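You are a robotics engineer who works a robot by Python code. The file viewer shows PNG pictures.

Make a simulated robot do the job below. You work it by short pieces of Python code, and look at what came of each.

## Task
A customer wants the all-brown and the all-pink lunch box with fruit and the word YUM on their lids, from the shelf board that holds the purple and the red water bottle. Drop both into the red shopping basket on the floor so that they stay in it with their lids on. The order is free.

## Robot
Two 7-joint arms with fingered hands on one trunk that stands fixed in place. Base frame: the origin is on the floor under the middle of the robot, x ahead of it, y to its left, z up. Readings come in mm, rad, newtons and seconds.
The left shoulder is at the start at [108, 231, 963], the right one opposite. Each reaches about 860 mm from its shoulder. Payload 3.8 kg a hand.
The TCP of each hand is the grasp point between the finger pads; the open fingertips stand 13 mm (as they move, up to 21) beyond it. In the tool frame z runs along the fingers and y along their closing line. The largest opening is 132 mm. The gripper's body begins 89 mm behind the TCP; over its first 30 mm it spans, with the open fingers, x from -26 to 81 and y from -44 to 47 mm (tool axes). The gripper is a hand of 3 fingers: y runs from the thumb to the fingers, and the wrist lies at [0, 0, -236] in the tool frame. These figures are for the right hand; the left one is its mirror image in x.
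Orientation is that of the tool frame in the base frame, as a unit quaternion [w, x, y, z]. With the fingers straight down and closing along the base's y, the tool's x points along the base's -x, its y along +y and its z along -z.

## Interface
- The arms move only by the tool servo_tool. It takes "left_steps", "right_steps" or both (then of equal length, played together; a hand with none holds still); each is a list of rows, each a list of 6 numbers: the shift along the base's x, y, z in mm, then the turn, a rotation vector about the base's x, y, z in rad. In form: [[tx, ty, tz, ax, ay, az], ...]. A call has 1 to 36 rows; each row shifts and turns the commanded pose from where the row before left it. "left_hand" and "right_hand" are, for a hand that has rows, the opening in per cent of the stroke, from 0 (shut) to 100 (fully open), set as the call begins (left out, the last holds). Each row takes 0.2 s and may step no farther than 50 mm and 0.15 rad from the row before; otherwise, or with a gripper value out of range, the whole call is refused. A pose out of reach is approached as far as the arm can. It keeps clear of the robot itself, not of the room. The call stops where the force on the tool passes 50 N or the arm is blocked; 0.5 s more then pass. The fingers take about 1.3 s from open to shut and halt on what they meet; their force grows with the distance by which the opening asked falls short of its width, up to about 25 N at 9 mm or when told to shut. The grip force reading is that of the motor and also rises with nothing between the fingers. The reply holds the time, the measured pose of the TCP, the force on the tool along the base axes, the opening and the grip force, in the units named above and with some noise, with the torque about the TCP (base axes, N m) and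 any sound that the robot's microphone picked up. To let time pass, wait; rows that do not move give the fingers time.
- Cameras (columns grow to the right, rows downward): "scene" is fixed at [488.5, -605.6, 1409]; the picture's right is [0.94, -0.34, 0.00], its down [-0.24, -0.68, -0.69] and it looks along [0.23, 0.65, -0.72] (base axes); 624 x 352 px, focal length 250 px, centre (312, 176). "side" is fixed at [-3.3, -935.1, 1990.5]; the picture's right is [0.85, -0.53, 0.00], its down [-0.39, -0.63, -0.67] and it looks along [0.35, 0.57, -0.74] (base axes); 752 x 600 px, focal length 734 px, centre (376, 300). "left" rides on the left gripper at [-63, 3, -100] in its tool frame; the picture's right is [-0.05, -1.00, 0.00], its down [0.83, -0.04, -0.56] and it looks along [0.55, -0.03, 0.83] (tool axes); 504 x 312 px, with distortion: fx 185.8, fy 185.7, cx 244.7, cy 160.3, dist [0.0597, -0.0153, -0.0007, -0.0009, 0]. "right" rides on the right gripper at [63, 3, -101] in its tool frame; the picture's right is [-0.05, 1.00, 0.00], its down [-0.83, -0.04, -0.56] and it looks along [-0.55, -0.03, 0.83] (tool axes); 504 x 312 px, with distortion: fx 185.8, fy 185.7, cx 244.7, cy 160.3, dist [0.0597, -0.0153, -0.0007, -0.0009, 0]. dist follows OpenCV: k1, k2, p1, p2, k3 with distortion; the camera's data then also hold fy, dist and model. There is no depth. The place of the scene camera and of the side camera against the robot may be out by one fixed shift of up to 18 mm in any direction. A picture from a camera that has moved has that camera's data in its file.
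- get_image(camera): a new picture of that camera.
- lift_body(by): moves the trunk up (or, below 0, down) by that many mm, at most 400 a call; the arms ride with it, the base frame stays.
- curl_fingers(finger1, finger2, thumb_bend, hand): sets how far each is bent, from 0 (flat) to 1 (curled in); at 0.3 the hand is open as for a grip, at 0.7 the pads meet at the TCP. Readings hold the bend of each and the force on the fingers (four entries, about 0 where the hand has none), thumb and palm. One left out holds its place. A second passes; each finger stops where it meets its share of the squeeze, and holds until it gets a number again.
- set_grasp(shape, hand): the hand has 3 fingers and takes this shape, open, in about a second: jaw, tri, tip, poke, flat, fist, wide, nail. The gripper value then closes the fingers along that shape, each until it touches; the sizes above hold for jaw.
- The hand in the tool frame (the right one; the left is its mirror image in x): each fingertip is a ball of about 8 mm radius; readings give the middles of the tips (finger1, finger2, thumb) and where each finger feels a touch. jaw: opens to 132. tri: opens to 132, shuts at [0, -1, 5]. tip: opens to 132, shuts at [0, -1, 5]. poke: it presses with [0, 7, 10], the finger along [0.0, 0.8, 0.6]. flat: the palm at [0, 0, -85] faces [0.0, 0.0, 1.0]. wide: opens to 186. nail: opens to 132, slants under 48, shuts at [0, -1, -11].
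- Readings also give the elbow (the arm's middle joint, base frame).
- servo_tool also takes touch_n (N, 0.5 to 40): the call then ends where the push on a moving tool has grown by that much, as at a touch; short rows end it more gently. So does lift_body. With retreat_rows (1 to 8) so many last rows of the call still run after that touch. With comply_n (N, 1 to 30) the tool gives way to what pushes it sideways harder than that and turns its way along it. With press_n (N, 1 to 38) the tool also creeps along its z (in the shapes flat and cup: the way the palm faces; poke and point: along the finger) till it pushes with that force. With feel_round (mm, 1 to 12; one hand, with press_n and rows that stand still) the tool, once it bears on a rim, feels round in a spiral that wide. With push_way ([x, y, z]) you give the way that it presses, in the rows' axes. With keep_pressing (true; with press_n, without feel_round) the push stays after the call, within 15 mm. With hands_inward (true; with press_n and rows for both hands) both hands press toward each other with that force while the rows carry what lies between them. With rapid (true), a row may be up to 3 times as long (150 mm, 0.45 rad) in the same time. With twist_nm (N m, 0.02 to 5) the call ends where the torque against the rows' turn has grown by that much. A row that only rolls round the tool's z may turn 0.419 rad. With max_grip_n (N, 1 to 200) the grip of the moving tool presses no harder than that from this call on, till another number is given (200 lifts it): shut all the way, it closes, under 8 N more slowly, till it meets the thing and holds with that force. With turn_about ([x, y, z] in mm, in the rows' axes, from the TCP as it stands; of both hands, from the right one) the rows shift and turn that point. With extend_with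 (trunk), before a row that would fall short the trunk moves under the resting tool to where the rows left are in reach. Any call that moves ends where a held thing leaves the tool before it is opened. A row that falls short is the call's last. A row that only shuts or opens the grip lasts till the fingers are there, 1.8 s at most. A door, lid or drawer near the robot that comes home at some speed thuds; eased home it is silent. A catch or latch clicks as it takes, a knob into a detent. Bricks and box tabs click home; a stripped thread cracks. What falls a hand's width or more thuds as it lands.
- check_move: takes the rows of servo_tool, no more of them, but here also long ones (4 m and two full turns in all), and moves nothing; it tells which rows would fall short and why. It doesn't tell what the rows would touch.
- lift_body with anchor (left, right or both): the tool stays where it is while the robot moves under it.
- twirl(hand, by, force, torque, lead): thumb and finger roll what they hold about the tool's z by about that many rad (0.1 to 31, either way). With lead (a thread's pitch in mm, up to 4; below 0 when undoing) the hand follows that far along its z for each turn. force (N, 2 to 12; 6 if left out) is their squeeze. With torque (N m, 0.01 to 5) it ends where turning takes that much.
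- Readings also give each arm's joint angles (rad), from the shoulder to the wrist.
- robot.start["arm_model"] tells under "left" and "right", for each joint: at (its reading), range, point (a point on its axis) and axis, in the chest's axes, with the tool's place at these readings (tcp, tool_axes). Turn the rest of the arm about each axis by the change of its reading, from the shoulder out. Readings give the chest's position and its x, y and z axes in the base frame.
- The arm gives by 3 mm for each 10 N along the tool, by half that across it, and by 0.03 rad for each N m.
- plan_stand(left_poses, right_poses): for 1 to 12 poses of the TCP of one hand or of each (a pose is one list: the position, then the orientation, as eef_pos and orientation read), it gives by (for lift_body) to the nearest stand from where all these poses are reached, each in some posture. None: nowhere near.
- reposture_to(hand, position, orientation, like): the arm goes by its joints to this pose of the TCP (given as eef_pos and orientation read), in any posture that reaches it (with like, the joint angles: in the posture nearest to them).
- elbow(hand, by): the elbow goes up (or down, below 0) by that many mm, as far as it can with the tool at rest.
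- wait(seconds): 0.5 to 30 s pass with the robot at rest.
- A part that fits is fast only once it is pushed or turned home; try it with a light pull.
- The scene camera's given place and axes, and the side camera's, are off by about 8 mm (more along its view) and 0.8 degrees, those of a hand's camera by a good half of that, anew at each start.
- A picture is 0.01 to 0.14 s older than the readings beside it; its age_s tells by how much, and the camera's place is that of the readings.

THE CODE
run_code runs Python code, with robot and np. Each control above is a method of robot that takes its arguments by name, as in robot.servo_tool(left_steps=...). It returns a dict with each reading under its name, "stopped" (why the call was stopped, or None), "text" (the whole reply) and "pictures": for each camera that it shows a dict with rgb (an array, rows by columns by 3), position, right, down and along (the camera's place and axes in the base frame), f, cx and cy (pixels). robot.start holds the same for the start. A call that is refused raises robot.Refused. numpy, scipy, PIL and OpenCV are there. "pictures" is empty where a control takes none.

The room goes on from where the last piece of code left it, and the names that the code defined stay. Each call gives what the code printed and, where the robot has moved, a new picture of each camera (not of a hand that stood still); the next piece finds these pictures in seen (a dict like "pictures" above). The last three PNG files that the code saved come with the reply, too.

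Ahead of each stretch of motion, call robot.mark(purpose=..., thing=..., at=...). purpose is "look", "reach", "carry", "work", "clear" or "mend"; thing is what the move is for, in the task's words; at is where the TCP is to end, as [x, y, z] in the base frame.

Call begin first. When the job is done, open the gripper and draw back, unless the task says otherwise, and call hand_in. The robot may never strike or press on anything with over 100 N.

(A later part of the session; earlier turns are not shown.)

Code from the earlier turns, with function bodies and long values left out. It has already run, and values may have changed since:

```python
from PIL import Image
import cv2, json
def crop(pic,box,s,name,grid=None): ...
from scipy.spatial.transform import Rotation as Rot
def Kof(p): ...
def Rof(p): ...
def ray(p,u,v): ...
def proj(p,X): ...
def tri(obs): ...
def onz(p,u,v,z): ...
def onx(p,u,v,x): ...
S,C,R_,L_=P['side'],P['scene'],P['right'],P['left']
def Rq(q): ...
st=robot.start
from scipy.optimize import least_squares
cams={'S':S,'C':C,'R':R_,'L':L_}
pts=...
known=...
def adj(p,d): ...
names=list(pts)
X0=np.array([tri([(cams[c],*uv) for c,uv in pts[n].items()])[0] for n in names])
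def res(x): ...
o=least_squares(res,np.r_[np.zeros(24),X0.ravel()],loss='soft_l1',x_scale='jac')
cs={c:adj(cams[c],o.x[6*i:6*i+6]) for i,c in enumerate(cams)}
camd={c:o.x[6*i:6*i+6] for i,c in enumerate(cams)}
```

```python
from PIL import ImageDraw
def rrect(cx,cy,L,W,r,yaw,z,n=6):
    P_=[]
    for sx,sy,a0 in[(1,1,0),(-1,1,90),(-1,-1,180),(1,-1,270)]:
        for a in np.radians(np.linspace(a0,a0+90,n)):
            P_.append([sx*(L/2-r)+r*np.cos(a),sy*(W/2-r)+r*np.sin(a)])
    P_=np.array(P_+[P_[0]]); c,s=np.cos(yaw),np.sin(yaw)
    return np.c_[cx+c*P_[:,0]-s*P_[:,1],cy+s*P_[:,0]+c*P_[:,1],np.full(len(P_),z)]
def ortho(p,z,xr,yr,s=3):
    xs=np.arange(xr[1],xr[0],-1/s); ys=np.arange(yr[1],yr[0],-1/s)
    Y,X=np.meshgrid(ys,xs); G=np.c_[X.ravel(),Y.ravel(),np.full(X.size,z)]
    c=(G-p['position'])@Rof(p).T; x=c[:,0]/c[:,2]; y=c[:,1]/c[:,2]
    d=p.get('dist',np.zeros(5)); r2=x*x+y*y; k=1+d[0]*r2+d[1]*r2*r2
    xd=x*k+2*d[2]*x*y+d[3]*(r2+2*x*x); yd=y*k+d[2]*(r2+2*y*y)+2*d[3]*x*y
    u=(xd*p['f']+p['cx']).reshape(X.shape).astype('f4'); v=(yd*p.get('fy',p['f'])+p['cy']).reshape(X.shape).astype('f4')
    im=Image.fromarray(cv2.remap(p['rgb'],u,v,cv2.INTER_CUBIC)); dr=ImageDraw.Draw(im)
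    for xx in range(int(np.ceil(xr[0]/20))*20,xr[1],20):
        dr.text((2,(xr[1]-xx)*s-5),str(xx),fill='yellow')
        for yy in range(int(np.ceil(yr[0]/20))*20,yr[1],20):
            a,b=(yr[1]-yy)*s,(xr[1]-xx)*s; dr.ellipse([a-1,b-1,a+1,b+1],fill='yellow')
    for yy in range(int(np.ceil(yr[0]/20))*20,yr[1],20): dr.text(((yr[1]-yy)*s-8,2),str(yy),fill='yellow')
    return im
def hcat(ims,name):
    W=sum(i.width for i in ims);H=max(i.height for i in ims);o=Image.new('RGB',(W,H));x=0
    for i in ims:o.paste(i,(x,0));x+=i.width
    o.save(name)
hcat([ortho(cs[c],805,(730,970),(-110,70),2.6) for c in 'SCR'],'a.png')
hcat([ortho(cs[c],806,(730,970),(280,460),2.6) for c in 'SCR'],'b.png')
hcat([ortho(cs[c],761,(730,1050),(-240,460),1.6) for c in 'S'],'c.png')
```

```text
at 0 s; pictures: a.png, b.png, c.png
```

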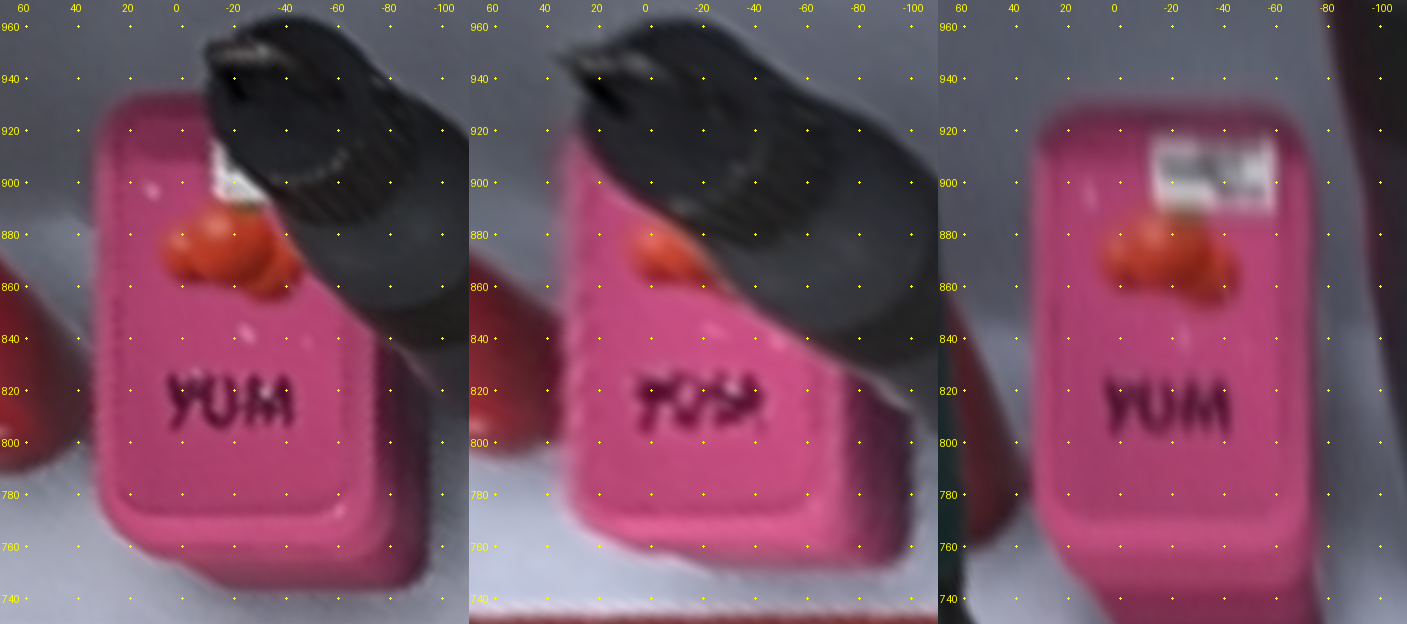

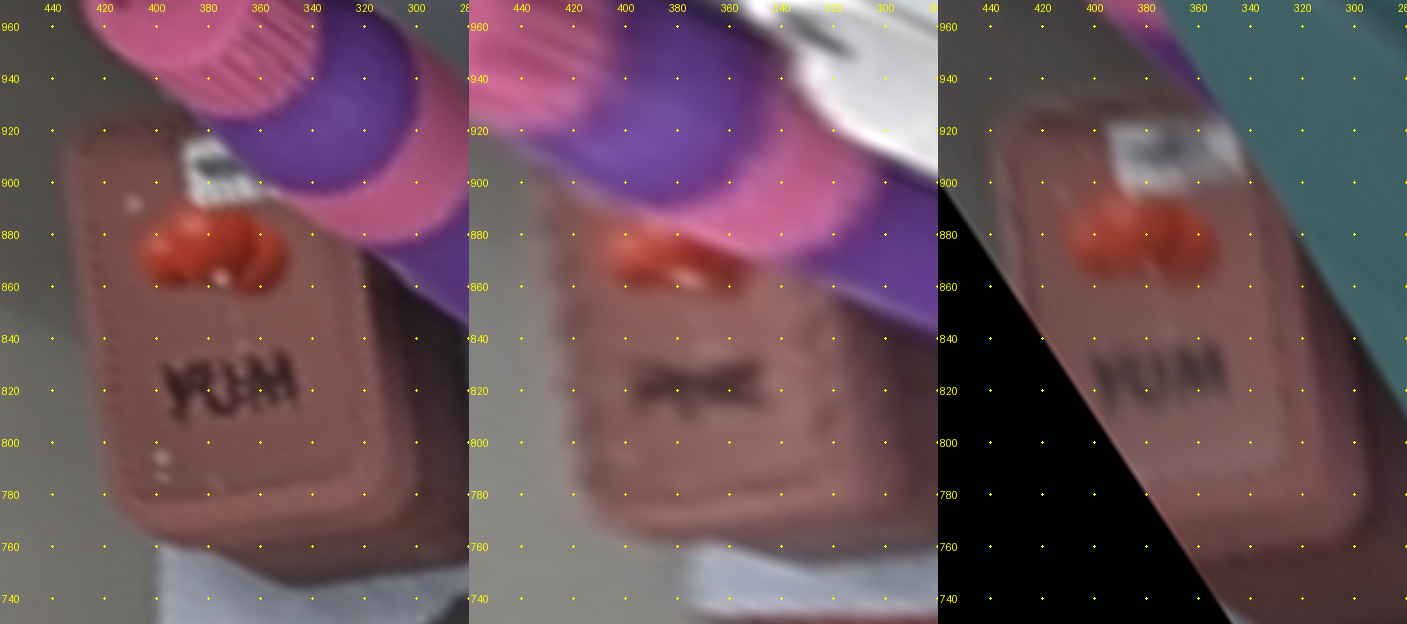

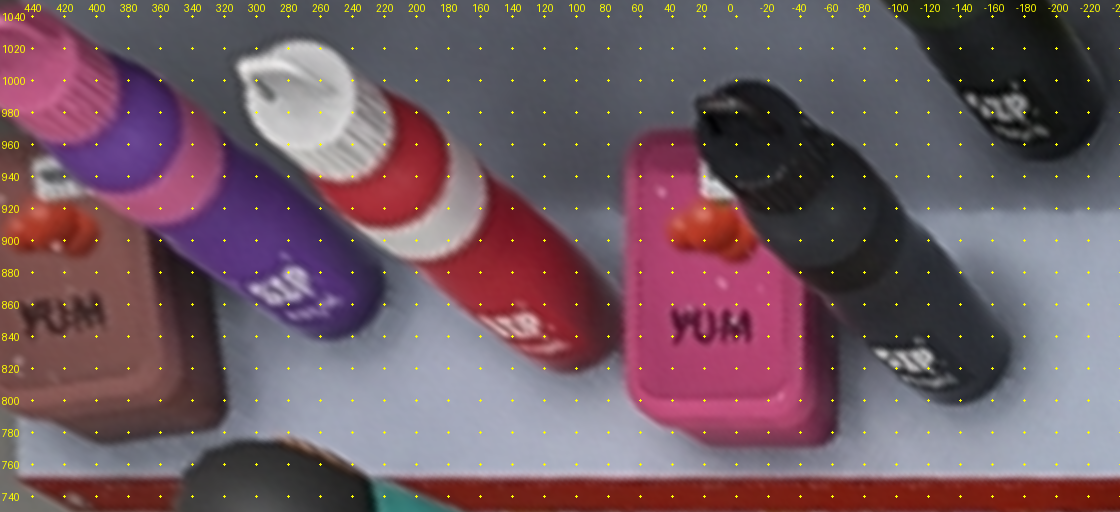

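```python
for uv in [(281,111),(288.3,134.7),(292.4,150),(294.5,159.2)]:
    print('L thumb',onx(cs['S'],*uv,507.4)-st['left_eef_pos'])
for uv in [(222.8,160.5),(230,185),(234.3,199),(237,207)]:
    print('R thumb',onx(cs['C'],*uv,445.5)-st['right_eef_pos'])
for uv in [(257.5,107),(257.5,118),(258,125.3)]:
    print('L f2',onx(cs['S'],*uv,495.3)-st['left_eef_pos'])
hcat([ortho(cs[c],233,(260,640),(-340,160),1.3) for c in 'CL'],'a.png')
hcat([ortho(cs[c],6,(260,640),(-340,160),1.3) for c in 'CR'],'b.png')
def q_of(M):
    q=Rot.from_matrix(M).as_quat(); return [q[3],q[0],q[1],q[2]]
R0=np.diag([-1.,1,-1])
def ori(tilt,yaw=0,flip=False):
    M=Rot.from_euler('z',yaw,degrees=True).as_matrix()@Rot.from_euler('y',-tilt,degrees=True).as_matrix()@R0
    return M@np.diag([-1.,-1,1]) if flip else M
print(ori(30)[:,2])
for t in (15,25,35,45):
    print(t,'R',robot.plan_stand(right_poses=[[845,-20,786]+q_of(ori(t))])['text'])
    for fl in (False,True):
        print(t,'L',fl,robot.plan_stand(left_poses=[[845,374,786]+q_of(ori(t,6,fl))])['text'])
for t in (0,15,25):
    print(t,'R basket',robot.plan_stand(right_poses=[[460,-170,40]+q_of(ori(t))])['text'])
    for fl in (False,True):
        print(t,'L basket',fl,robot.plan_stand(left_poses=[[460,-10,40]+q_of(ori(t,0,fl))])['text'])
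```

```text
L thumb [ -0.1 -32.8  88.4]
L thumb [ -0.1 -56.7  45.4]
L thumb [ -0.1 -69.4  15.1]
L thumb [ -0.1 -75.3  -4.6]
R thumb [  0.  -33.1  89.1]
R thumb [  0.  -57.9  45. ]
R thumb [  0.  -69.9  15. ]
R thumb [  0.  -73.3  -7.8]
L f2 [-12.2  62.2  49. ]
L f2 [-12.2  71.1  16.3]
L f2 [-12.2  74.3  -4.3]
[ 0.5  0.  -0.9]
15 R by: None
15 L False by: None
15 L True by: None
25 R by: None
25 L False by: None
25 L True by: None
35 R by: None
35 L False by: None
35 L True by: None
45 R by: -100.0
45 L False by: -100.0
45 L True by: -100.0
0 R basket by: -200.0
0 L basket False by: None
0 L basket True by: None
15 R basket by: -200.0
15 L basket False by: -200.0
15 L basket True by: -200.0
25 R basket by: -200.0
25 L basket False by: -200.0
25 L basket True by: -200.0
at 0 s; pictures: scene, side, a.png, b.png
```

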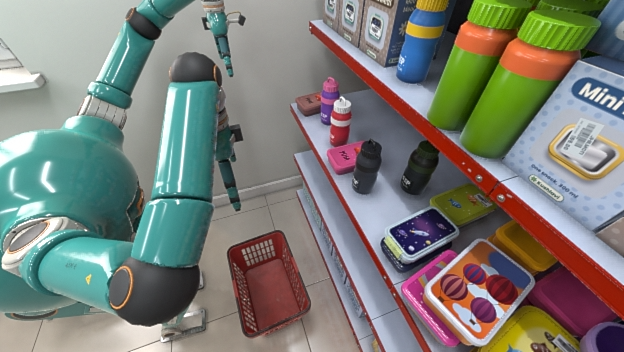

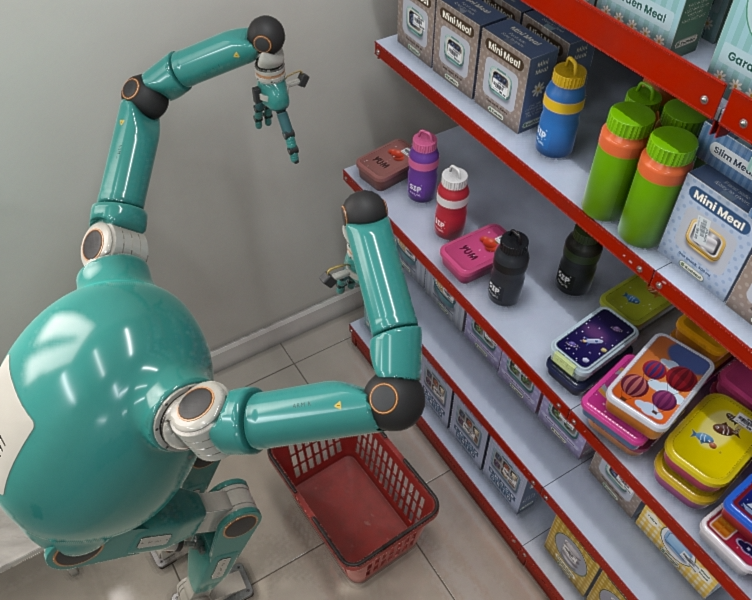

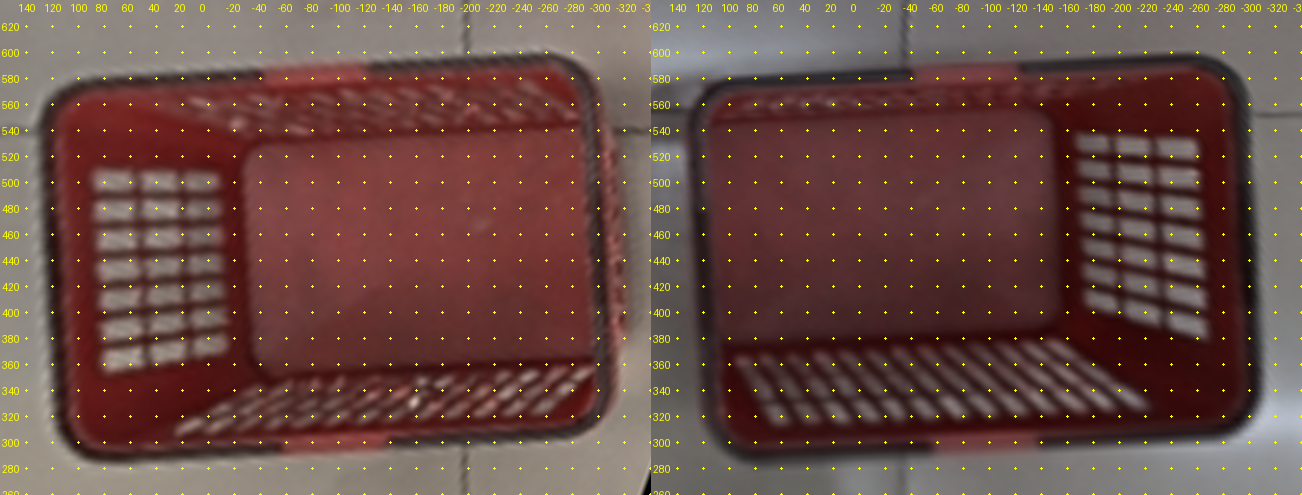

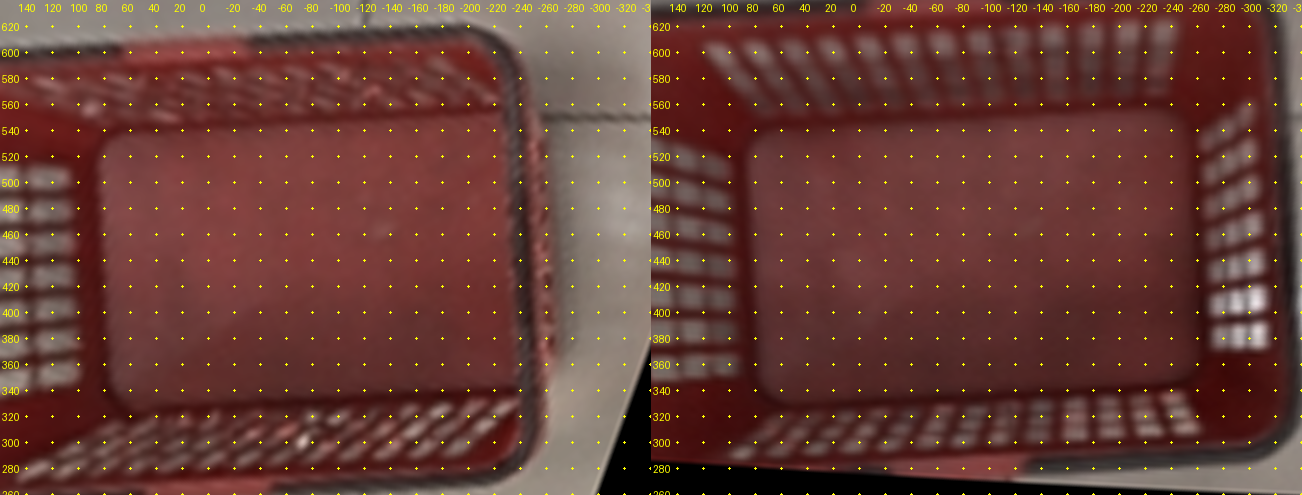

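```python
def ps(h,p,M):
    return robot.plan_stand(**{h+'_poses':[list(map(float,p))+q_of(M)]})['text']
for x in (820,835,850):
    print(x,[(t,ps('right',[x,-19,794],ori(t)),ps('left',[x,372,794],ori(t,6.5))) for t in (32,36,40,45)])
for t in (25,32,40):
    print('R',t,[(yw,y,ps('right',[440,y,45],ori(t,yw))) for yw in (60,93) for y in (-35,-130)])
    print('L',t,[(yw,y,ps('left',[445,y,45],ori(t,yw))) for yw in (-60,-87) for y in (-90,-150)])
def rows_to(p0,M0,p1,M1,n):
    rv=Rot.from_matrix(M1@M0.T).as_rotvec()
    return [list(np.r_[(np.array(p1)-p0)/n,rv/n]) for _ in range(n)]
for x,t in ((830,45),(825,40),(840,45)):
    r=robot.check_move(right_steps=rows_to(np.array(st['right_eef_pos']),Rq(st['right_orientation']),[x,-19,794],ori(t),12),
      left_steps=rows_to(np.array(st['left_eef_pos']),Rq(st['left_orientation']),[x,372,794],ori(t,6.5),12))
    print(x,t,r['text'])
```

```text
820 [(32, 'by: None', 'by: -100.0'), (36, 'by: None', 'by: -100.0'), (40, 'by: -100.0', 'by: -100.0'), (45, 'by: -100.0', 'by: -100.0')]
835 [(32, 'by: None', 'by: None'), (36, 'by: None', 'by: -100.0'), (40, 'by: None', 'by: -100.0'), (45, 'by: -100.0', 'by: -100.0')]
850 [(32, 'by: None', 'by: None'), (36, 'by: None', 'by: None'), (40, 'by: None', 'by: -100.0'), (45, 'by: None', 'by: -100.0')]
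R 25 [(60, -35, 'by: -200.0'), (60, -130, 'by: -200.0'), (93, -35, 'by: -200.0'), (93, -130, 'by: -200.0')]
L 25 [(-60, -90, 'by: -200.0'), (-60, -150, 'by: None'), (-87, -90, 'by: None'), (-87, -150, 'by: None')]
R 32 [(60, -35, 'by: -200.0'), (60, -130, 'by: -200.0'), (93, -35, 'by: -200.0'), (93, -130, 'by: -200.0')]
L 32 [(-60, -90, 'by: -200.0'), (-60, -150, 'by: None'), (-87, -90, 'by: None'), (-87, -150, 'by: None')]
R 40 [(60, -35, 'by: -200.0'), (60, -130, 'by: -200.0'), (93, -35, 'by: -200.0'), (93, -130, 'by: -200.0')]
L 40 [(-60, -90, 'by: -200.0'), (-60, -150, 'by: None'), (-87, -90, 'by: None'), (-87, -150, 'by: None')]
830 45 every row is in reach
left fingertips at the last pose, as now bent (base frame): [[834.0, 446.0, 798.0], [817.0, 444.0, 781.0], [841.0, 297.0, 790.0]]
right fingertips at the last pose, as now bent (base frame): [[824.0, 54.0, 781.0], [841.0, 54.0, 798.0], [832.0, -95.0, 790.0]]
825 40 every row is in reach
left fingertips at the last pose, as now bent (base frame): [[829.0, 446.0, 797.0], [811.0, 444.0, 781.0], [836.0, 297.0, 790.0]]
right fingertips at the last pose, as now bent (base frame): [[819.0, 54.0, 782.0], [837.0, 54.0, 797.0], [827.0, -95.0, 790.0]]
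840 45 every row is in reach
left fingertips at the last pose, as now bent (base frame): [[843.0, 446.0, 798.0], [826.0, 444.0, 781.0], [851.0, 297.0, 790.0]]
right fingertips at the last pose, as now bent (base frame): [[835.0, 54.0, 781.0], [852.0, 54.0, 798.0], [843.0, -95.0, 790.0]]
at 0 s; pictures: scene, side
```

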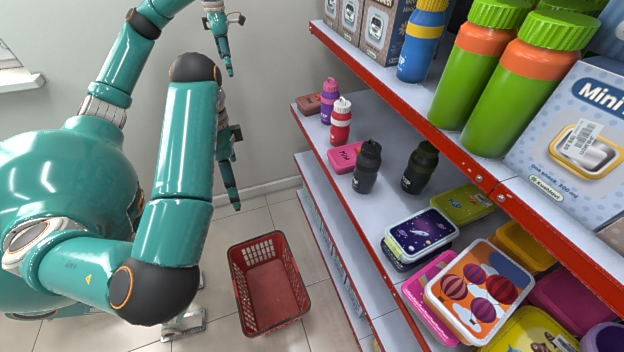

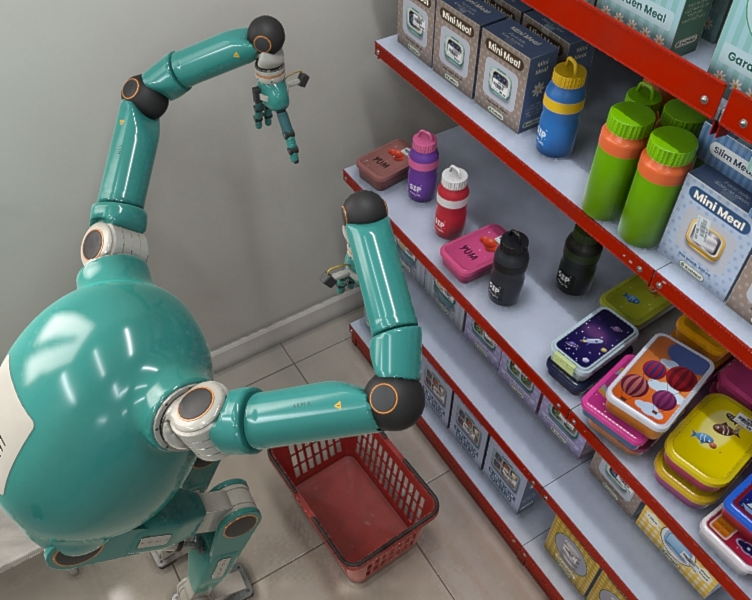

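```python
print('wall',onz(cs['S'],280,342.5,0),onz(cs['S'],350,310,0))
def show(r,hs=('left','right')):
    print('stopped',r['stopped'],'t',r.get('time'))
    for h in hs:
        if h+'_eef_pos' in r:
            print(h,r[h+'_eef_pos'],r[h+'_orientation'],'F',r[h+'_contact_force'],'M',r[h+'_moment'],'open',r[h+'_opening'],'gf',r[h+'_grasp_force'],'\n   q',r[h+'_joint angles'],'elbow',r[h+'_elbow'],'ff',r[h+'_finger forces'])
    print('chest',r.get('chest position'),r.get('chest axes'),r.get('trunk travel left (down, up)'))
robot.mark(purpose='reach',thing='the brown and the pink lunch box',at=[445,-177,876])
r=robot.lift_body(by=-100); show(r); last=r
from scipy.spatial.transform import Slerp
from scipy.interpolate import PchipInterpolator
def pose(r,h): return np.array(r[h+'_eef_pos'],float),Rq(r[h+'_orientation'])
def path(keys,n,ts=None,ease=0.6):
    """keys: list of (p,M); smooth rows through them"""
    P_=np.array([k[0] for k in keys],float); Rs=Rot.from_matrix(np.array([k[1] for k in keys]))
    if ts is None:
        d=np.array([max(np.linalg.norm(P_[i+1]-P_[i])/50,(Rs[i+1]*Rs[i].inv()).magnitude()/0.15,1e-3) for i in range(len(keys)-1)])
        ts=np.r_[0,np.cumsum(d)]/d.sum()
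    u=np.linspace(0,1,n+1); u=(1-ease)*u+ease*(u*u*(3-2*u)); u=np.clip(u,0,1)
    pp=PchipInterpolator(ts,P_)(u) if len(keys)>2 else P_[0]+np.outer(u,P_[1]-P_[0])
    rr=Slerp(ts,Rs)(u)
    rows=[list(map(float,np.r_[pp[i+1]-pp[i],(rr[i+1]*rr[i].inv()).as_rotvec()])) for i in range(n)]
    a=np.array(rows); assert np.linalg.norm(a[:,:3],axis=1).max()<50 and np.linalg.norm(a[:,3:],axis=1).max()<0.15,(np.linalg.norm(a[:,:3],axis=1).max(),np.linalg.norm(a[:,3:],axis=1).max())
    return rows
MR=ori(41,0); ML=ori(40,6.5)
GR=np.array([830,-19,794.]); GL=np.array([832,372,794.])
preR=GR-95*MR[:,2]; preL=GL-95*ML[:,2]
rowsR=path([pose(r,'right'),(preR,MR)],11); rowsL=path([pose(r,'left'),(preL,ML)],11)
print(preR,preL)
print(robot.check_move(right_steps=rowsR+path([(preR,MR),(GR+[8,0,0],MR)],5),left_steps=rowsL+path([(preL,ML),(GL+[8,0,0],ML)],5))['text'])
```

```text
wall [552.1 589.6   0. ] [833.7 590.8   0. ]
stopped None t 1.8
left [540.8, 286.3, 899.9] [-0.045, 0.0, 0.999, -0.003] F [1.0, -0.9, 0.5] M [0.0, 0.02, 0.03] open 131.9 gf 0.0 
   q [2.96, 1.367, -1.716, 1.405, -1.038, 2.0, -0.881] elbow [329.7, 435.0, 1014.7] ff [0.0, 0.1, 0.0, 0.0, 0.0, 0.1]
right [444.4, -176.8, 877.3] [0.003, 0.001, 1.0, 0.0] F [0.6, 1.2, -0.5] M [0.08, 0.01, 0.02] open 131.6 gf 0.1 
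   q [2.606, 1.314, -1.051, 1.916, 2.149, -2.002, -0.213] elbow [365.7, -428.7, 973.2] ff [0.0, 0.0, 0.1, 0.1, 0.0, 0.0]
chest [93.0, 1.0, 843.0] [[0.7439, 0.0, -0.6682], [0.0, 1.0, 0.0], [0.6682, -0.0001, 0.7439]] [-139.0, 342.0]
[767.7 -19.  865.7] [771.3 365.1 866.8]
every row is in reach
left fingertips at the last pose, as now bent (base frame): [[844.0, 447.0, 797.0], [826.0, 444.0, 782.0], [851.0, 297.0, 790.0]]
right fingertips at the last pose, as now bent (base frame): [[833.0, 55.0, 781.0], [851.0, 55.0, 796.0], [842.0, -94.0, 789.0]]
at 2 s; pictures: scene, right, left, side
```

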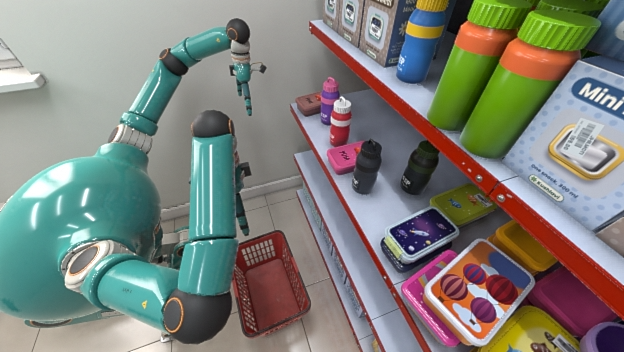

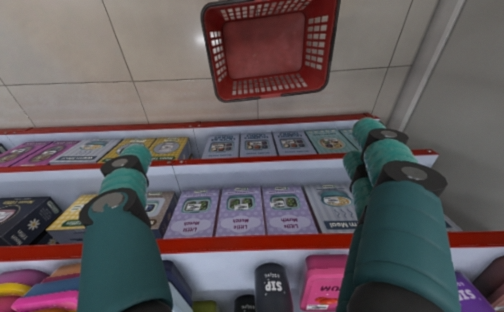

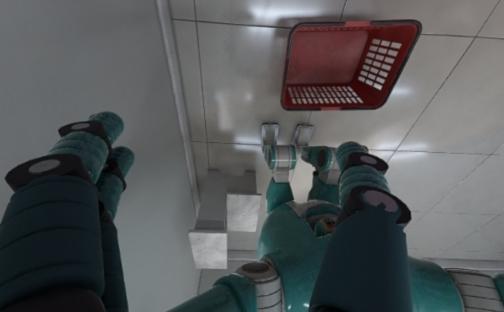

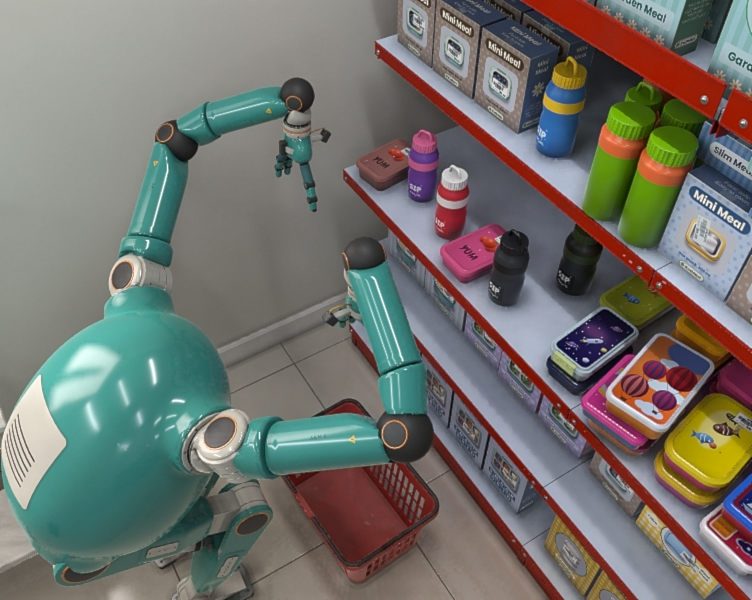

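```python
robot.mark(purpose='reach',thing='the pink lunch box (right hand) and the brown lunch box (left hand)',at=[float(v) for v in preR])
r=robot.servo_tool(right_steps=rowsR,left_steps=rowsL); show(r); last=r; r_pre=r
pic=r['pictures']
crop(pic['right'],(100,60,400,312),4,'a.png',20)
crop(pic['left'],(100,0,400,252),4,'b.png',20)
```

```text
stopped None t 4.5
left [770.1, 364.8, 866.5] [0.339, -0.053, 0.939, 0.021] F [-0.7, 0.0, 0.9] M [0.01, 0.0, -0.01] open 131.9 gf 0.0 
   q [2.599, 1.396, -1.504, 1.281, -1.688, 1.272, -0.988] elbow [355.2, 450.9, 956.8] ff [0.0, 0.1, 0.1, 0.0, 0.0, 0.0]
right [765.8, -19.1, 863.9] [0.347, 0.0, 0.938, -0.003] F [0.5, -0.3, -0.6] M [0.0, -0.01, 0.02] open 131.6 gf 0.0 
   q [2.576, 0.702, -1.285, 1.138, 1.189, -1.473, -0.583] elbow [444.4, -250.0, 954.8] ff [0.0, 0.1, 0.1, 0.0, 0.0, 0.0]
chest [93.0, 1.0, 843.4] [[0.7441, 0.0, -0.668], [0.0, 1.0, 0.0], [0.668, 0.0, 0.7441]] [-139.0, 342.0]
Traceback (most recent call last):
  File "code10", line 5, in <module>
    crop(pic['right'],(100,60,400,312),4,'a.png',20)
         ~~~^^^^^^^^^
KeyError: 'right'
at 4 s; pictures: scene, right, left, side
```

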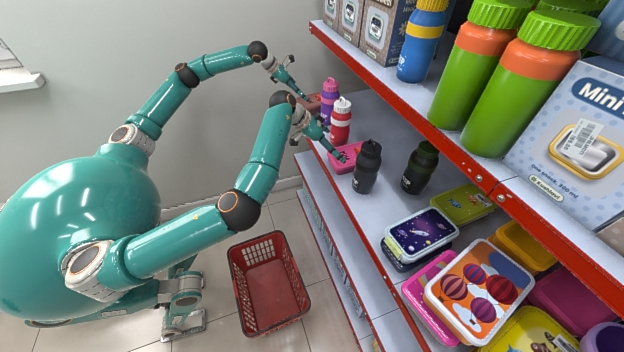

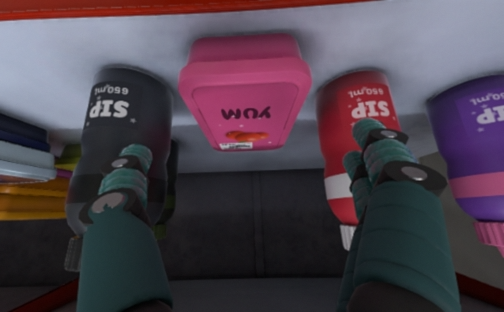

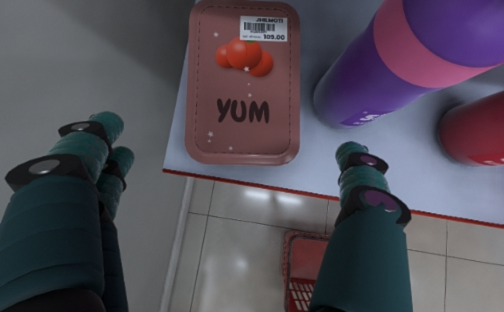

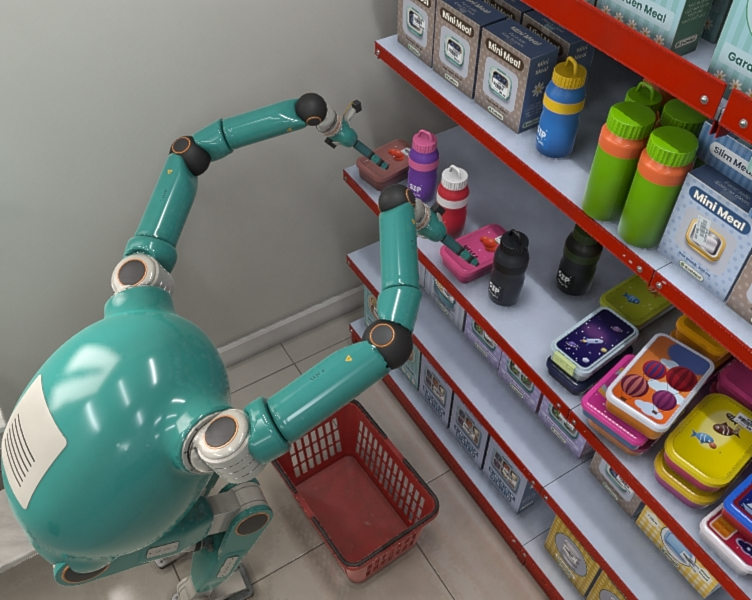

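```python
def handcam(p,c):
    # apply the fitted mount correction in the camera's own axes
    A0=Rof(cams[c]); A=Rof(p); d=camd[c]
    return adj(p,np.r_[A.T@(A0@d[:3]),A.T@(A0@d[3:])])
R1=handcam(seen['right'],'R'); L1=handcam(seen['left'],'L'); R1raw=seen['right']; L1raw=seen['left']
print(R1['position'],L1['position'])
crop(R1,(80,0,400,200),4,'a.png',10)
crop(L1,(150,0,400,220),4,'b.png',10)
hcat([ortho(R1,805,(730,970),(-130,90),2.6),ortho(L1,805,(730,970),(250,470),2.6)],'c.png')
```

```text
[651.4 -14.5 901.3] [756.1 362.3 983.5]
at 4 s; pictures: a.png, b.png, c.png
```

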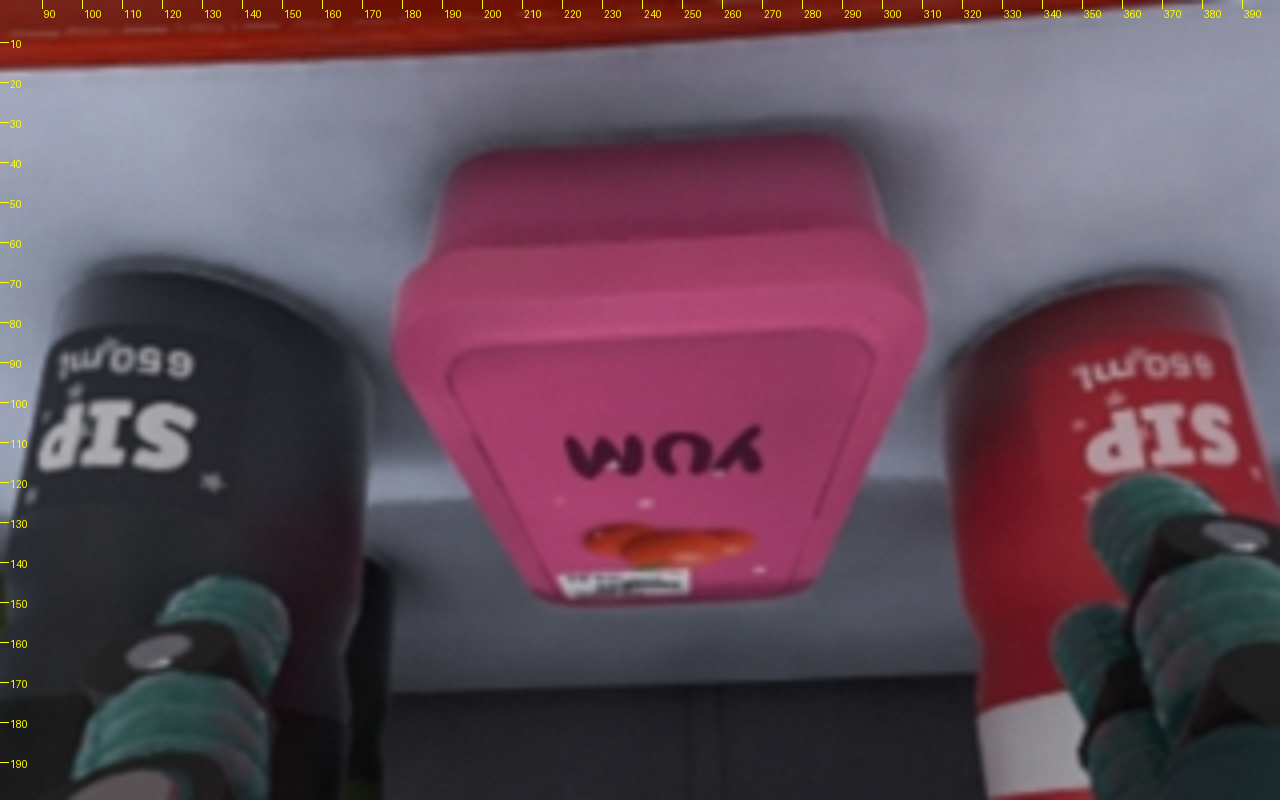

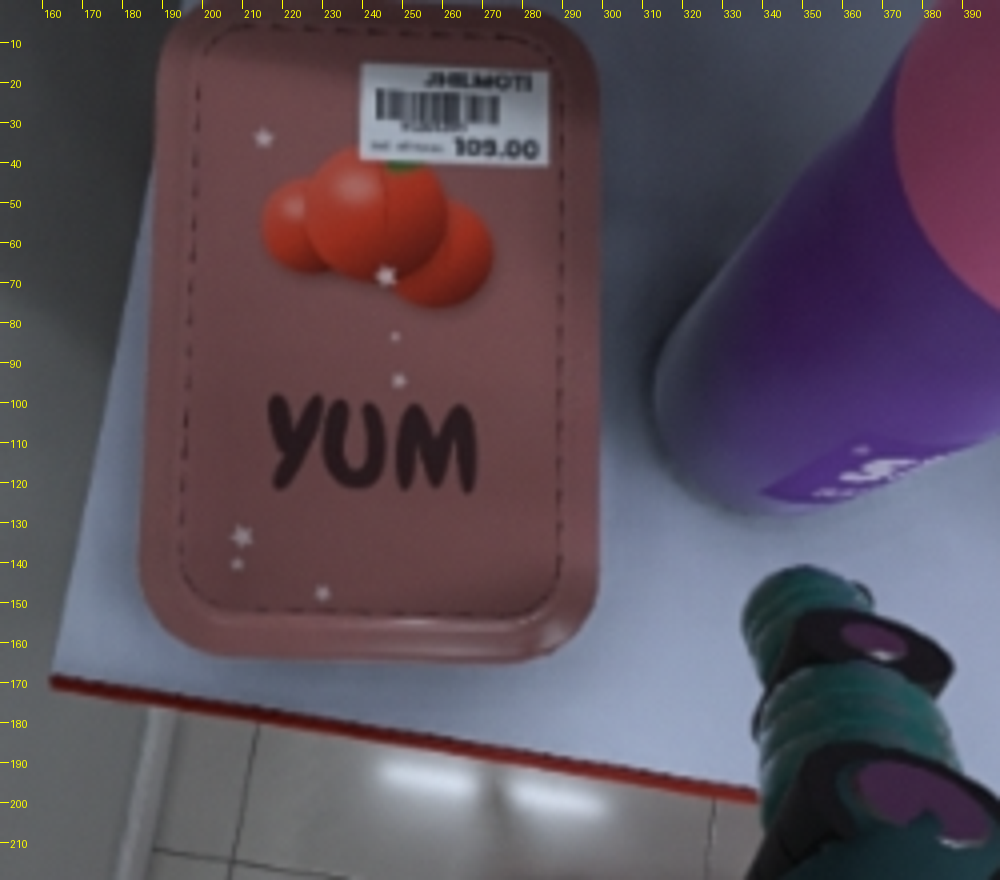

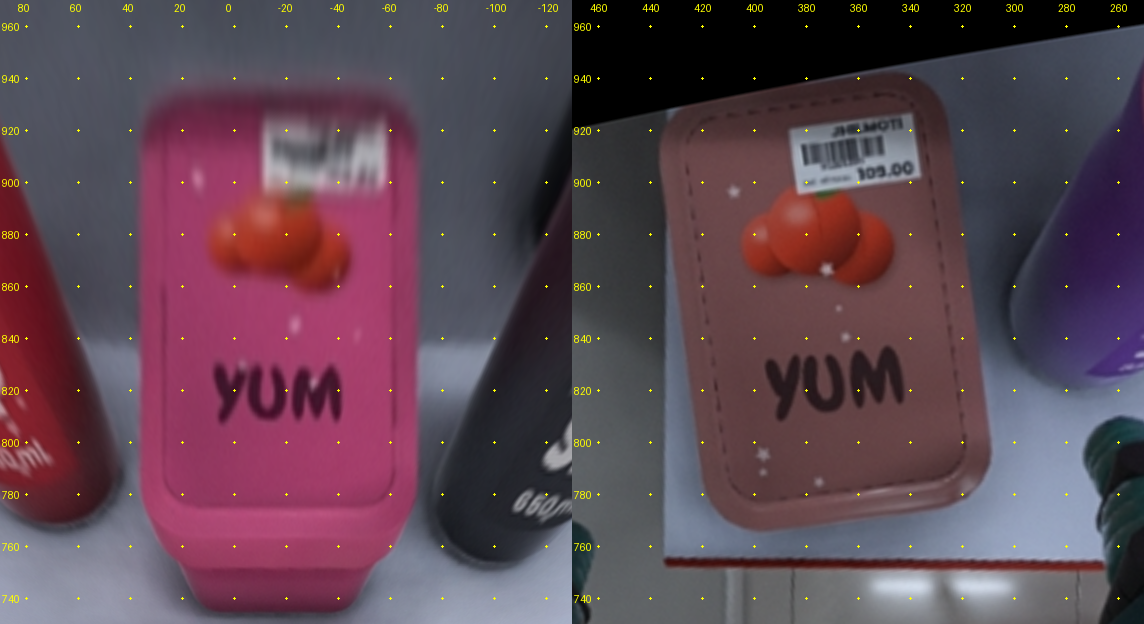

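```python
for nm,p in (('adj',R1),('raw',R1raw)):
    print(nm,'black edge',[onx(p,u,v,831) for u,v in ((172,100),(171,125),(170,145),(166,170))])
    print(nm,'red edge',[onx(p,u,v,850) for u,v in ((316,100),(317,125),(320,148),(324,175))])
    print(nm,'lid sides',onz(p,178,85,800),onz(p,311.5,80,800),onz(p,198,130,803),onz(p,293,125,803))
    tp=np.array(last['right_fingertips'])@Rq(last['right_orientation']).T+last['right_eef_pos']; print(proj(p,tp))
print('pink YUM',tri([(cs['S'],468.3,251.8),(cs['R'],316,242),(R1,245.5,112.5)]))
print('pink star',tri([(cs['S'],479.3,249.5),(cs['R'],312,248),(R1,241,125)]))
print('brown YUM',tri([(cs['S'],380.8,161.3),(cs['R'],488,242.5),(L1,242.5,110)]))
print('brown star',tri([(cs['S'],393.5,155.8),(L1,246,68.2)]),tri([(cs['S'],395.5,146),(L1,215.3,33.8)]))
print('shelf corner',tri([(cs['S'],342.7,169),(cs['C'],289.5,103.3),(L1,162.3,168.2)]))
print('pink front profile',[onx(R1,245,v,769) for v in (59,72,83)],onz(R1,245,34.5,761),onz(R1,245,10,761))
print('purple edge',onz(L1,313,98,768),onz(L1,340,127.5,768))
tp=np.array(last['left_fingertips'])@Rq(last['left_orientation']).T+last['left_eef_pos']; print(proj(L1,tp))
print('brown sides',[onz(L1,u,v,803) for u,v in ((184,140),(188.3,30),(299.3,140),(300,30))])
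crop(R1,(60,100,460,312),3,'a.png',10)
crop(L1,(0,90,420,312),3,'b.png',10)
```

```text
adj black edge [array([831. , -98.1, 778. ]), array([831. , -97.2, 808.2]), array([831. , -96.6, 830.9]), array([831. , -98.6, 857.4])]
adj red edge [array([850. ,  66.3, 774.5]), array([850. ,  63.5, 806.8]), array([850. ,  63.1, 834.6]), array([850. ,  63.1, 864.9])]
adj lid sides [779.3 -70.1 800. ] [781.6  37.2 800. ] [856.6 -75.9 803. ] [854.6  37.8 803. ]
[[362.7 126.7]
 [351.2 158.9]
 [130.5 154.3]]
raw black edge [array([831. , -99.4, 778.4]), array([831. , -98.4, 808.4]), array([831. , -97.8, 830.9]), array([831. , -99.7, 857.1])]
raw red edge [array([850. ,  63.4, 774.9]), array([850. ,  60.7, 806.8]), array([850. ,  60.4, 834.3]), array([850. ,  60.4, 864.3])]
raw lid sides [780.  -71.5 800. ] [782.4  34.9 800. ] [856.8 -77.5 803. ] [854.7  35.3 803. ]
[[367.8 126.5]
 [355.5 159.4]
 [131.4 154.5]]
pink YUM (array([816.1, -17.5, 804.3]), [[0.1, 0.2], [0.5, 0.6], [-0.4, -1.3]])
pink star (array([842.9, -23.7, 803.7]), [[0.0, -0.0], [0.3, 0.7], [-0.5, -1.5]])
brown YUM (array([821.4, 369.8, 808.7]), [[0.1, 0.1], [-0.1, 0.5], [-1.0, 1.1]])
brown star (array([862.7, 372.1, 809.7]), [[0.3, -0.3], [-0.3, 1.3]]) (array([891.6, 406.8, 808.7]), [[0.4, -0.5], [-0.0, 2.1]])
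shelf corner (array([753.8, 454.8, 756.5]), [[0.0, -0.3], [0.3, 0.2], [-0.7, 1.2]])
pink front profile [array([769. , -15.3, 787.9]), array([769. , -15.7, 799.5]), array([769., -16., 809.])] [772.5 -14.6 761. ] [754.  -13.9 761. ]
purple edge [866.4 288.9 768. ] [835.3 252.7 768. ]
[[115.  130.7]
 [126.1 163.5]
 [351.9 157.7]]
brown sides [array([785.5, 420.6, 803. ]), array([896.9, 435.8, 803. ]), array([803.6, 308.9, 803. ]), array([917.6, 323.6, 803. ])]
at 4 s; pictures: a.png, b.png
```

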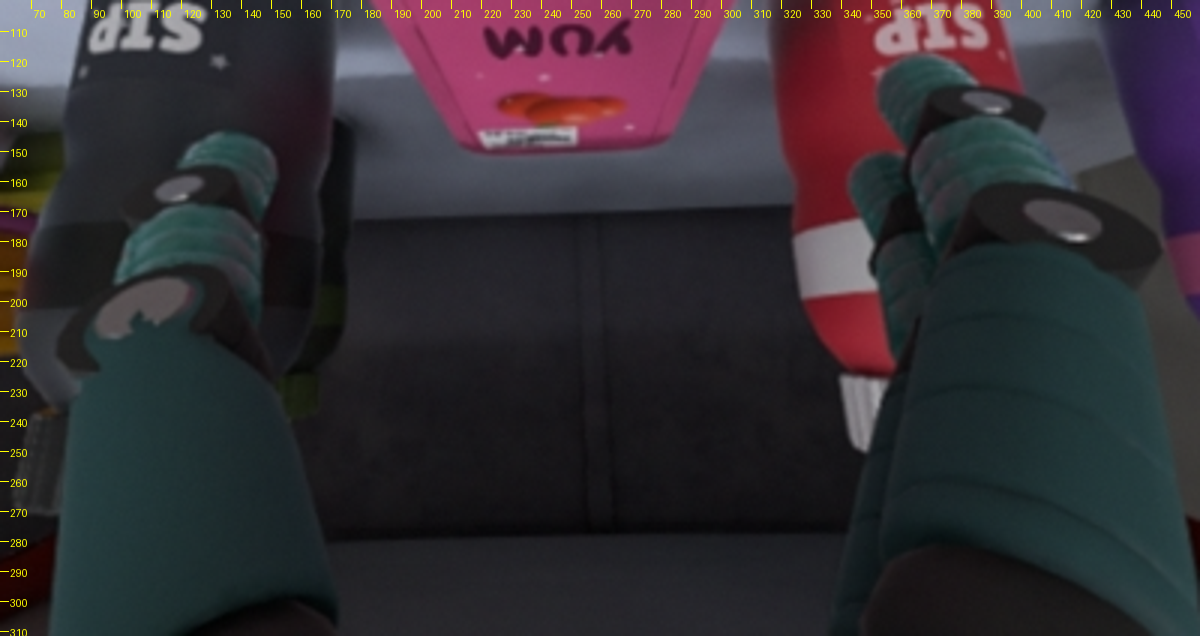

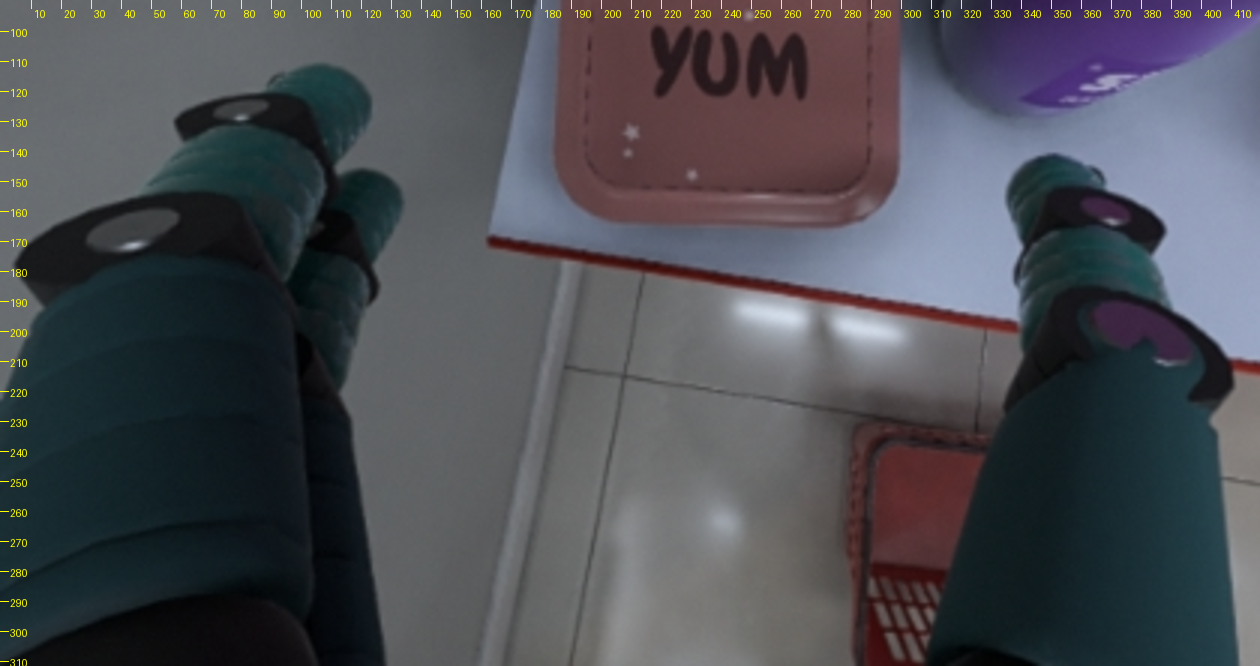

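```python
def adjc(p,d):
    A=Rof(p); return adj(p,np.r_[A.T@d[:3],A.T@d[3:]])
raw={'S':S,'C':C,'R':R_,'L':L_,'R1':R1raw,'L1':L1raw}
mount={'S':0,'C':1,'R':2,'R1':2,'L':3,'L1':3}
pts['pY']['R1']=(245.5,112.5); pts['bY']['L1']=(242.5,110); pts['sc']['L1']=(162.3,168.2)
pts['ps']=dict(S=(479.3,249.5),R=(312,248),R1=(241,125)); pts['ps2']=dict(S=(488.5,231.5),R=(323.3,260),R1=(269.3,141.8))
pts['bs']=dict(S=(393.5,155.8),L1=(246,68.2)); pts['bs2']=dict(S=(395.5,146),L1=(215.3,33.8))
pts['bS']=dict(S=(494,290),C=(355,181),R=(267.5,239),R1=(108,108))
pts['t1']['L1']=(207.5,215)
pts.pop('bF',None); pts.pop('pF',None)
tR=np.array([[12,74,4.7],[-12,74,4.7],[0,-74.6,4.5]]); tL=tR*[-1,1,1]
tpR=tR@Rq(last['right_orientation']).T+last['right_eef_pos']; tpL=tL@Rq(last['left_orientation']).T+last['left_eef_pos']
known2=[(c,X,uv,.8) for c,X,uv in known]+[('R1',X,uv,2.) for X,uv in zip(tpR,[(367.5,132),(355.5,162.5),(136.5,157)])]+[('L1',X,uv,2.) for X,uv in zip(tpL,[(108,125),(120.5,158),(349.5,154.5)])]
names=list(pts)
X0=np.array([tri([(raw[c],*uv) for c,uv in pts[n].items()])[0] for n in names])
def res(x):
    cs={c:adjc(raw[c],x[6*mount[c]:6*mount[c]+6]) for c in raw}
    r=[]
    for i in range(4):
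        sp,sr=(12,0.012) if i<2 else (3,0.006)
        r+=list(x[6*i:6*i+3]/sp)+list(x[6*i+3:6*i+6]/sr)
    X=x[24:].reshape(-1,3)
    for n,Xi in zip(names,X):
        for c,uv in pts[n].items(): r+=list((proj(cs[c],Xi)[0]-uv)/(1.2 if c[-1]=='1' else 0.6))
        if n in('t1','t2'): r.append(Xi[2]/1.)
    for c,Xi,uv,s in known2: r+=list((proj(cs[c],Xi)[0]-uv)/s)
    return np.array(r)
o=least_squares(res,np.r_[np.zeros(24),X0.ravel()],loss='soft_l1',x_scale='jac'); print(o.cost)
MD=o.x[:24].reshape(4,6); cs={c:adjc(raw[c],MD[mount[c]]) for c in raw}
for m in MD: print(m[:3],np.degrees(m[3:]))
for n,Xi in zip(names,o.x[24:].reshape(-1,3)): print(n,Xi,[(proj(cs[c],Xi)[0]-uv).round(1).tolist() for c,uv in pts[n].items()])
print([(proj(cs[c],Xi)[0]-uv).round(1).tolist() for c,Xi,uv,s in known2])
R1,L1=cs['R1'],cs['L1']
def circ(obs):
    def f(c):
        out=[]
        for p,u,v in obs:
            o_,d=ray(p,u,v); d=d[:2]/np.linalg.norm(d[:2]); w=c[:2]-o_[:2]; out.append(abs(d[0]*w[1]-d[1]*w[0])-c[2])
        return out
    return f
for nm,obs,c0 in (('black',[(R1,171,125),(R1,84,125),(cs['S'],488,290),(cs['S'],522,290),(cs['C'],351.7,183),(cs['C'],374.5,180)],[831,-138,35]),
               ('red',[(R1,317,125),(R1,398,115),(cs['S'],434.5,225),(cs['S'],465.5,220),(cs['C'],329.3,135),(cs['C'],348.3,133)],[850,104,35])):
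    o2=least_squares(circ(obs),c0); print(nm,o2.x,o2.fun)
print('pink sides',onz(R1,178,85,798),onz(R1,311.5,80,798),onz(R1,198,130,799),onz(R1,293,125,799))
print('pink front profile',[onx(R1,245,v,769) for v in (59,72,83)],onz(R1,245,34.5,761),onz(R1,245,10,761))
print('brown sides',[onz(L1,u,v,803) for u,v in ((184,140),(188.3,30),(299.3,140),(300,30),(242,164.5),(245,0))])
print('purple edge',onz(L1,313,98,768),onz(L1,340,127.5,768))
```

```text
15.492897643163582
[-2.7  2.4  1.4] [ 0.1 -0.  -0.1]
[-5.5  4.9 17.8] [-0.4  0.2  0.2]
[-2.1 -2.2 -3.7] [-0.1  0.2  0.1]
[4.5 1.9 1.5] [0.1 0.1 0.1]
h1 [582.2 -43.  236.2] [[0.0, 0.2], [-0.2, -0.3], [0.1, -0.1], [0.1, -0.2]]
h2 [ 587.4 -124.9  234.1] [[-0.1, 0.2], [-0.0, -0.1], [0.3, 0.1], [0.2, -0.1]]
h3 [295.9 -57.9 233.2] [[0.1, 0.0], [0.1, -0.1], [-0.1, 0.3]]
h4 [ 300.6 -139.3  230.5] [[0.1, -0.2], [0.4, 0.4], [0.2, -0.5], [0.1, -0.2]]
t1 [551.4 484.6  -0.1] [[-0.4, -0.4], [0.1, 0.0], [-0.2, 0.0], [0.3, -0.2], [0.6, 0.3]]
t2 [ 547.  -722.4    0. ] [[-0.3, 0.6], [-0.4, 0.1]]
pY [814.9 -19.9 804.2] [[-0.1, 0.6], [0.2, 0.6], [0.4, 0.2], [0.2, 0.5]]
bY [819.4 366.6 810.5] [[-0.3, 0.2], [-0.3, -0.1], [-0.3, 0.4], [-0.3, 0.0]]
sc [752.9 450.5 758.2] [[0.1, -0.1], [0.2, 0.2], [-0.2, 0.3]]
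pt [866.  251.6 959.4] [[0.1, -0.1], [-0.2, 0.2]]
rt [847.6 105.2 959. ] [[0.0, -0.0], [-0.1, 0.1]]
bt [ 824.6 -139.   962.2] [[-0.0, 0.0], [0.0, -0.0]]
bS [ 795.4 -141.6  804.5] [[0.3, -1.5], [-0.3, -0.1], [-0.4, -0.1], [-0.1, -0.6]]
uc [ 853.7  447.4 1100.1] [[-0.2, 0.2], [0.5, -0.3]]
lc [749.  443.3 123. ] [[0.5, -0.1], [-0.1, 0.2], [0.3, -0.5]]
mc [751.1 444.4 444. ] [[0.0, -0.2], [-0.1, -0.1]]
ps [842.5 -26.1 803.1] [[0.0, 0.4], [0.2, 0.3], [0.1, -0.1]]
ps2 [898.   11.1 803.8] [[0.0, 0.2], [0.1, 0.1], [0.1, -0.1]]
bs [861.2 369.4 810.1] [[-0.1, 0.0], [0.0, -0.1]]
bs2 [890.7 404.3 808.6] [[0.1, -0.1], [-0.0, 0.2]]
[[0.1, 0.1], [-0.2, 0.0], [-0.3, -0.2], [-0.1, -0.1], [-0.2, -0.7], [0.1, 0.5], [0.0, -0.3], [-1.5, -2.0], [-0.6, -0.5], [0.3, 0.6], [0.1, -0.3], [0.9, 1.0], [-0.0, -0.5]]
black [ 828.6 -140.5   36. ] [ 0.8  0.6 -0.2  2.  -0.6 -2.5]
red [849.7 100.8  36.7] [ 0.   1.6 -1.5  1.6  0.  -1.6]
pink sides [777.5 -73.1 798. ] [780.   34.5 798. ] [859.7 -80.4 799. ] [858.   36.3 799. ]
pink front profile [array([769. , -18.2, 784.2]), array([769. , -18.6, 796. ]), array([769. , -18.9, 805.6])] [769.  -17.4 761. ] [750.7 -16.8 761. ]
brown sides [array([783.3, 417.5, 803. ]), array([894. , 432.8, 803. ]), array([801.4, 306.7, 803. ]), array([914.7, 321.4, 803. ]), array([768.6, 358.7, 803. ]), array([936.4, 381.8, 803. ])]
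purple edge [864.  286.8 768. ] [833.1 250.8 768. ]
at 4 s; pictures: none, as the robot has not moved
```

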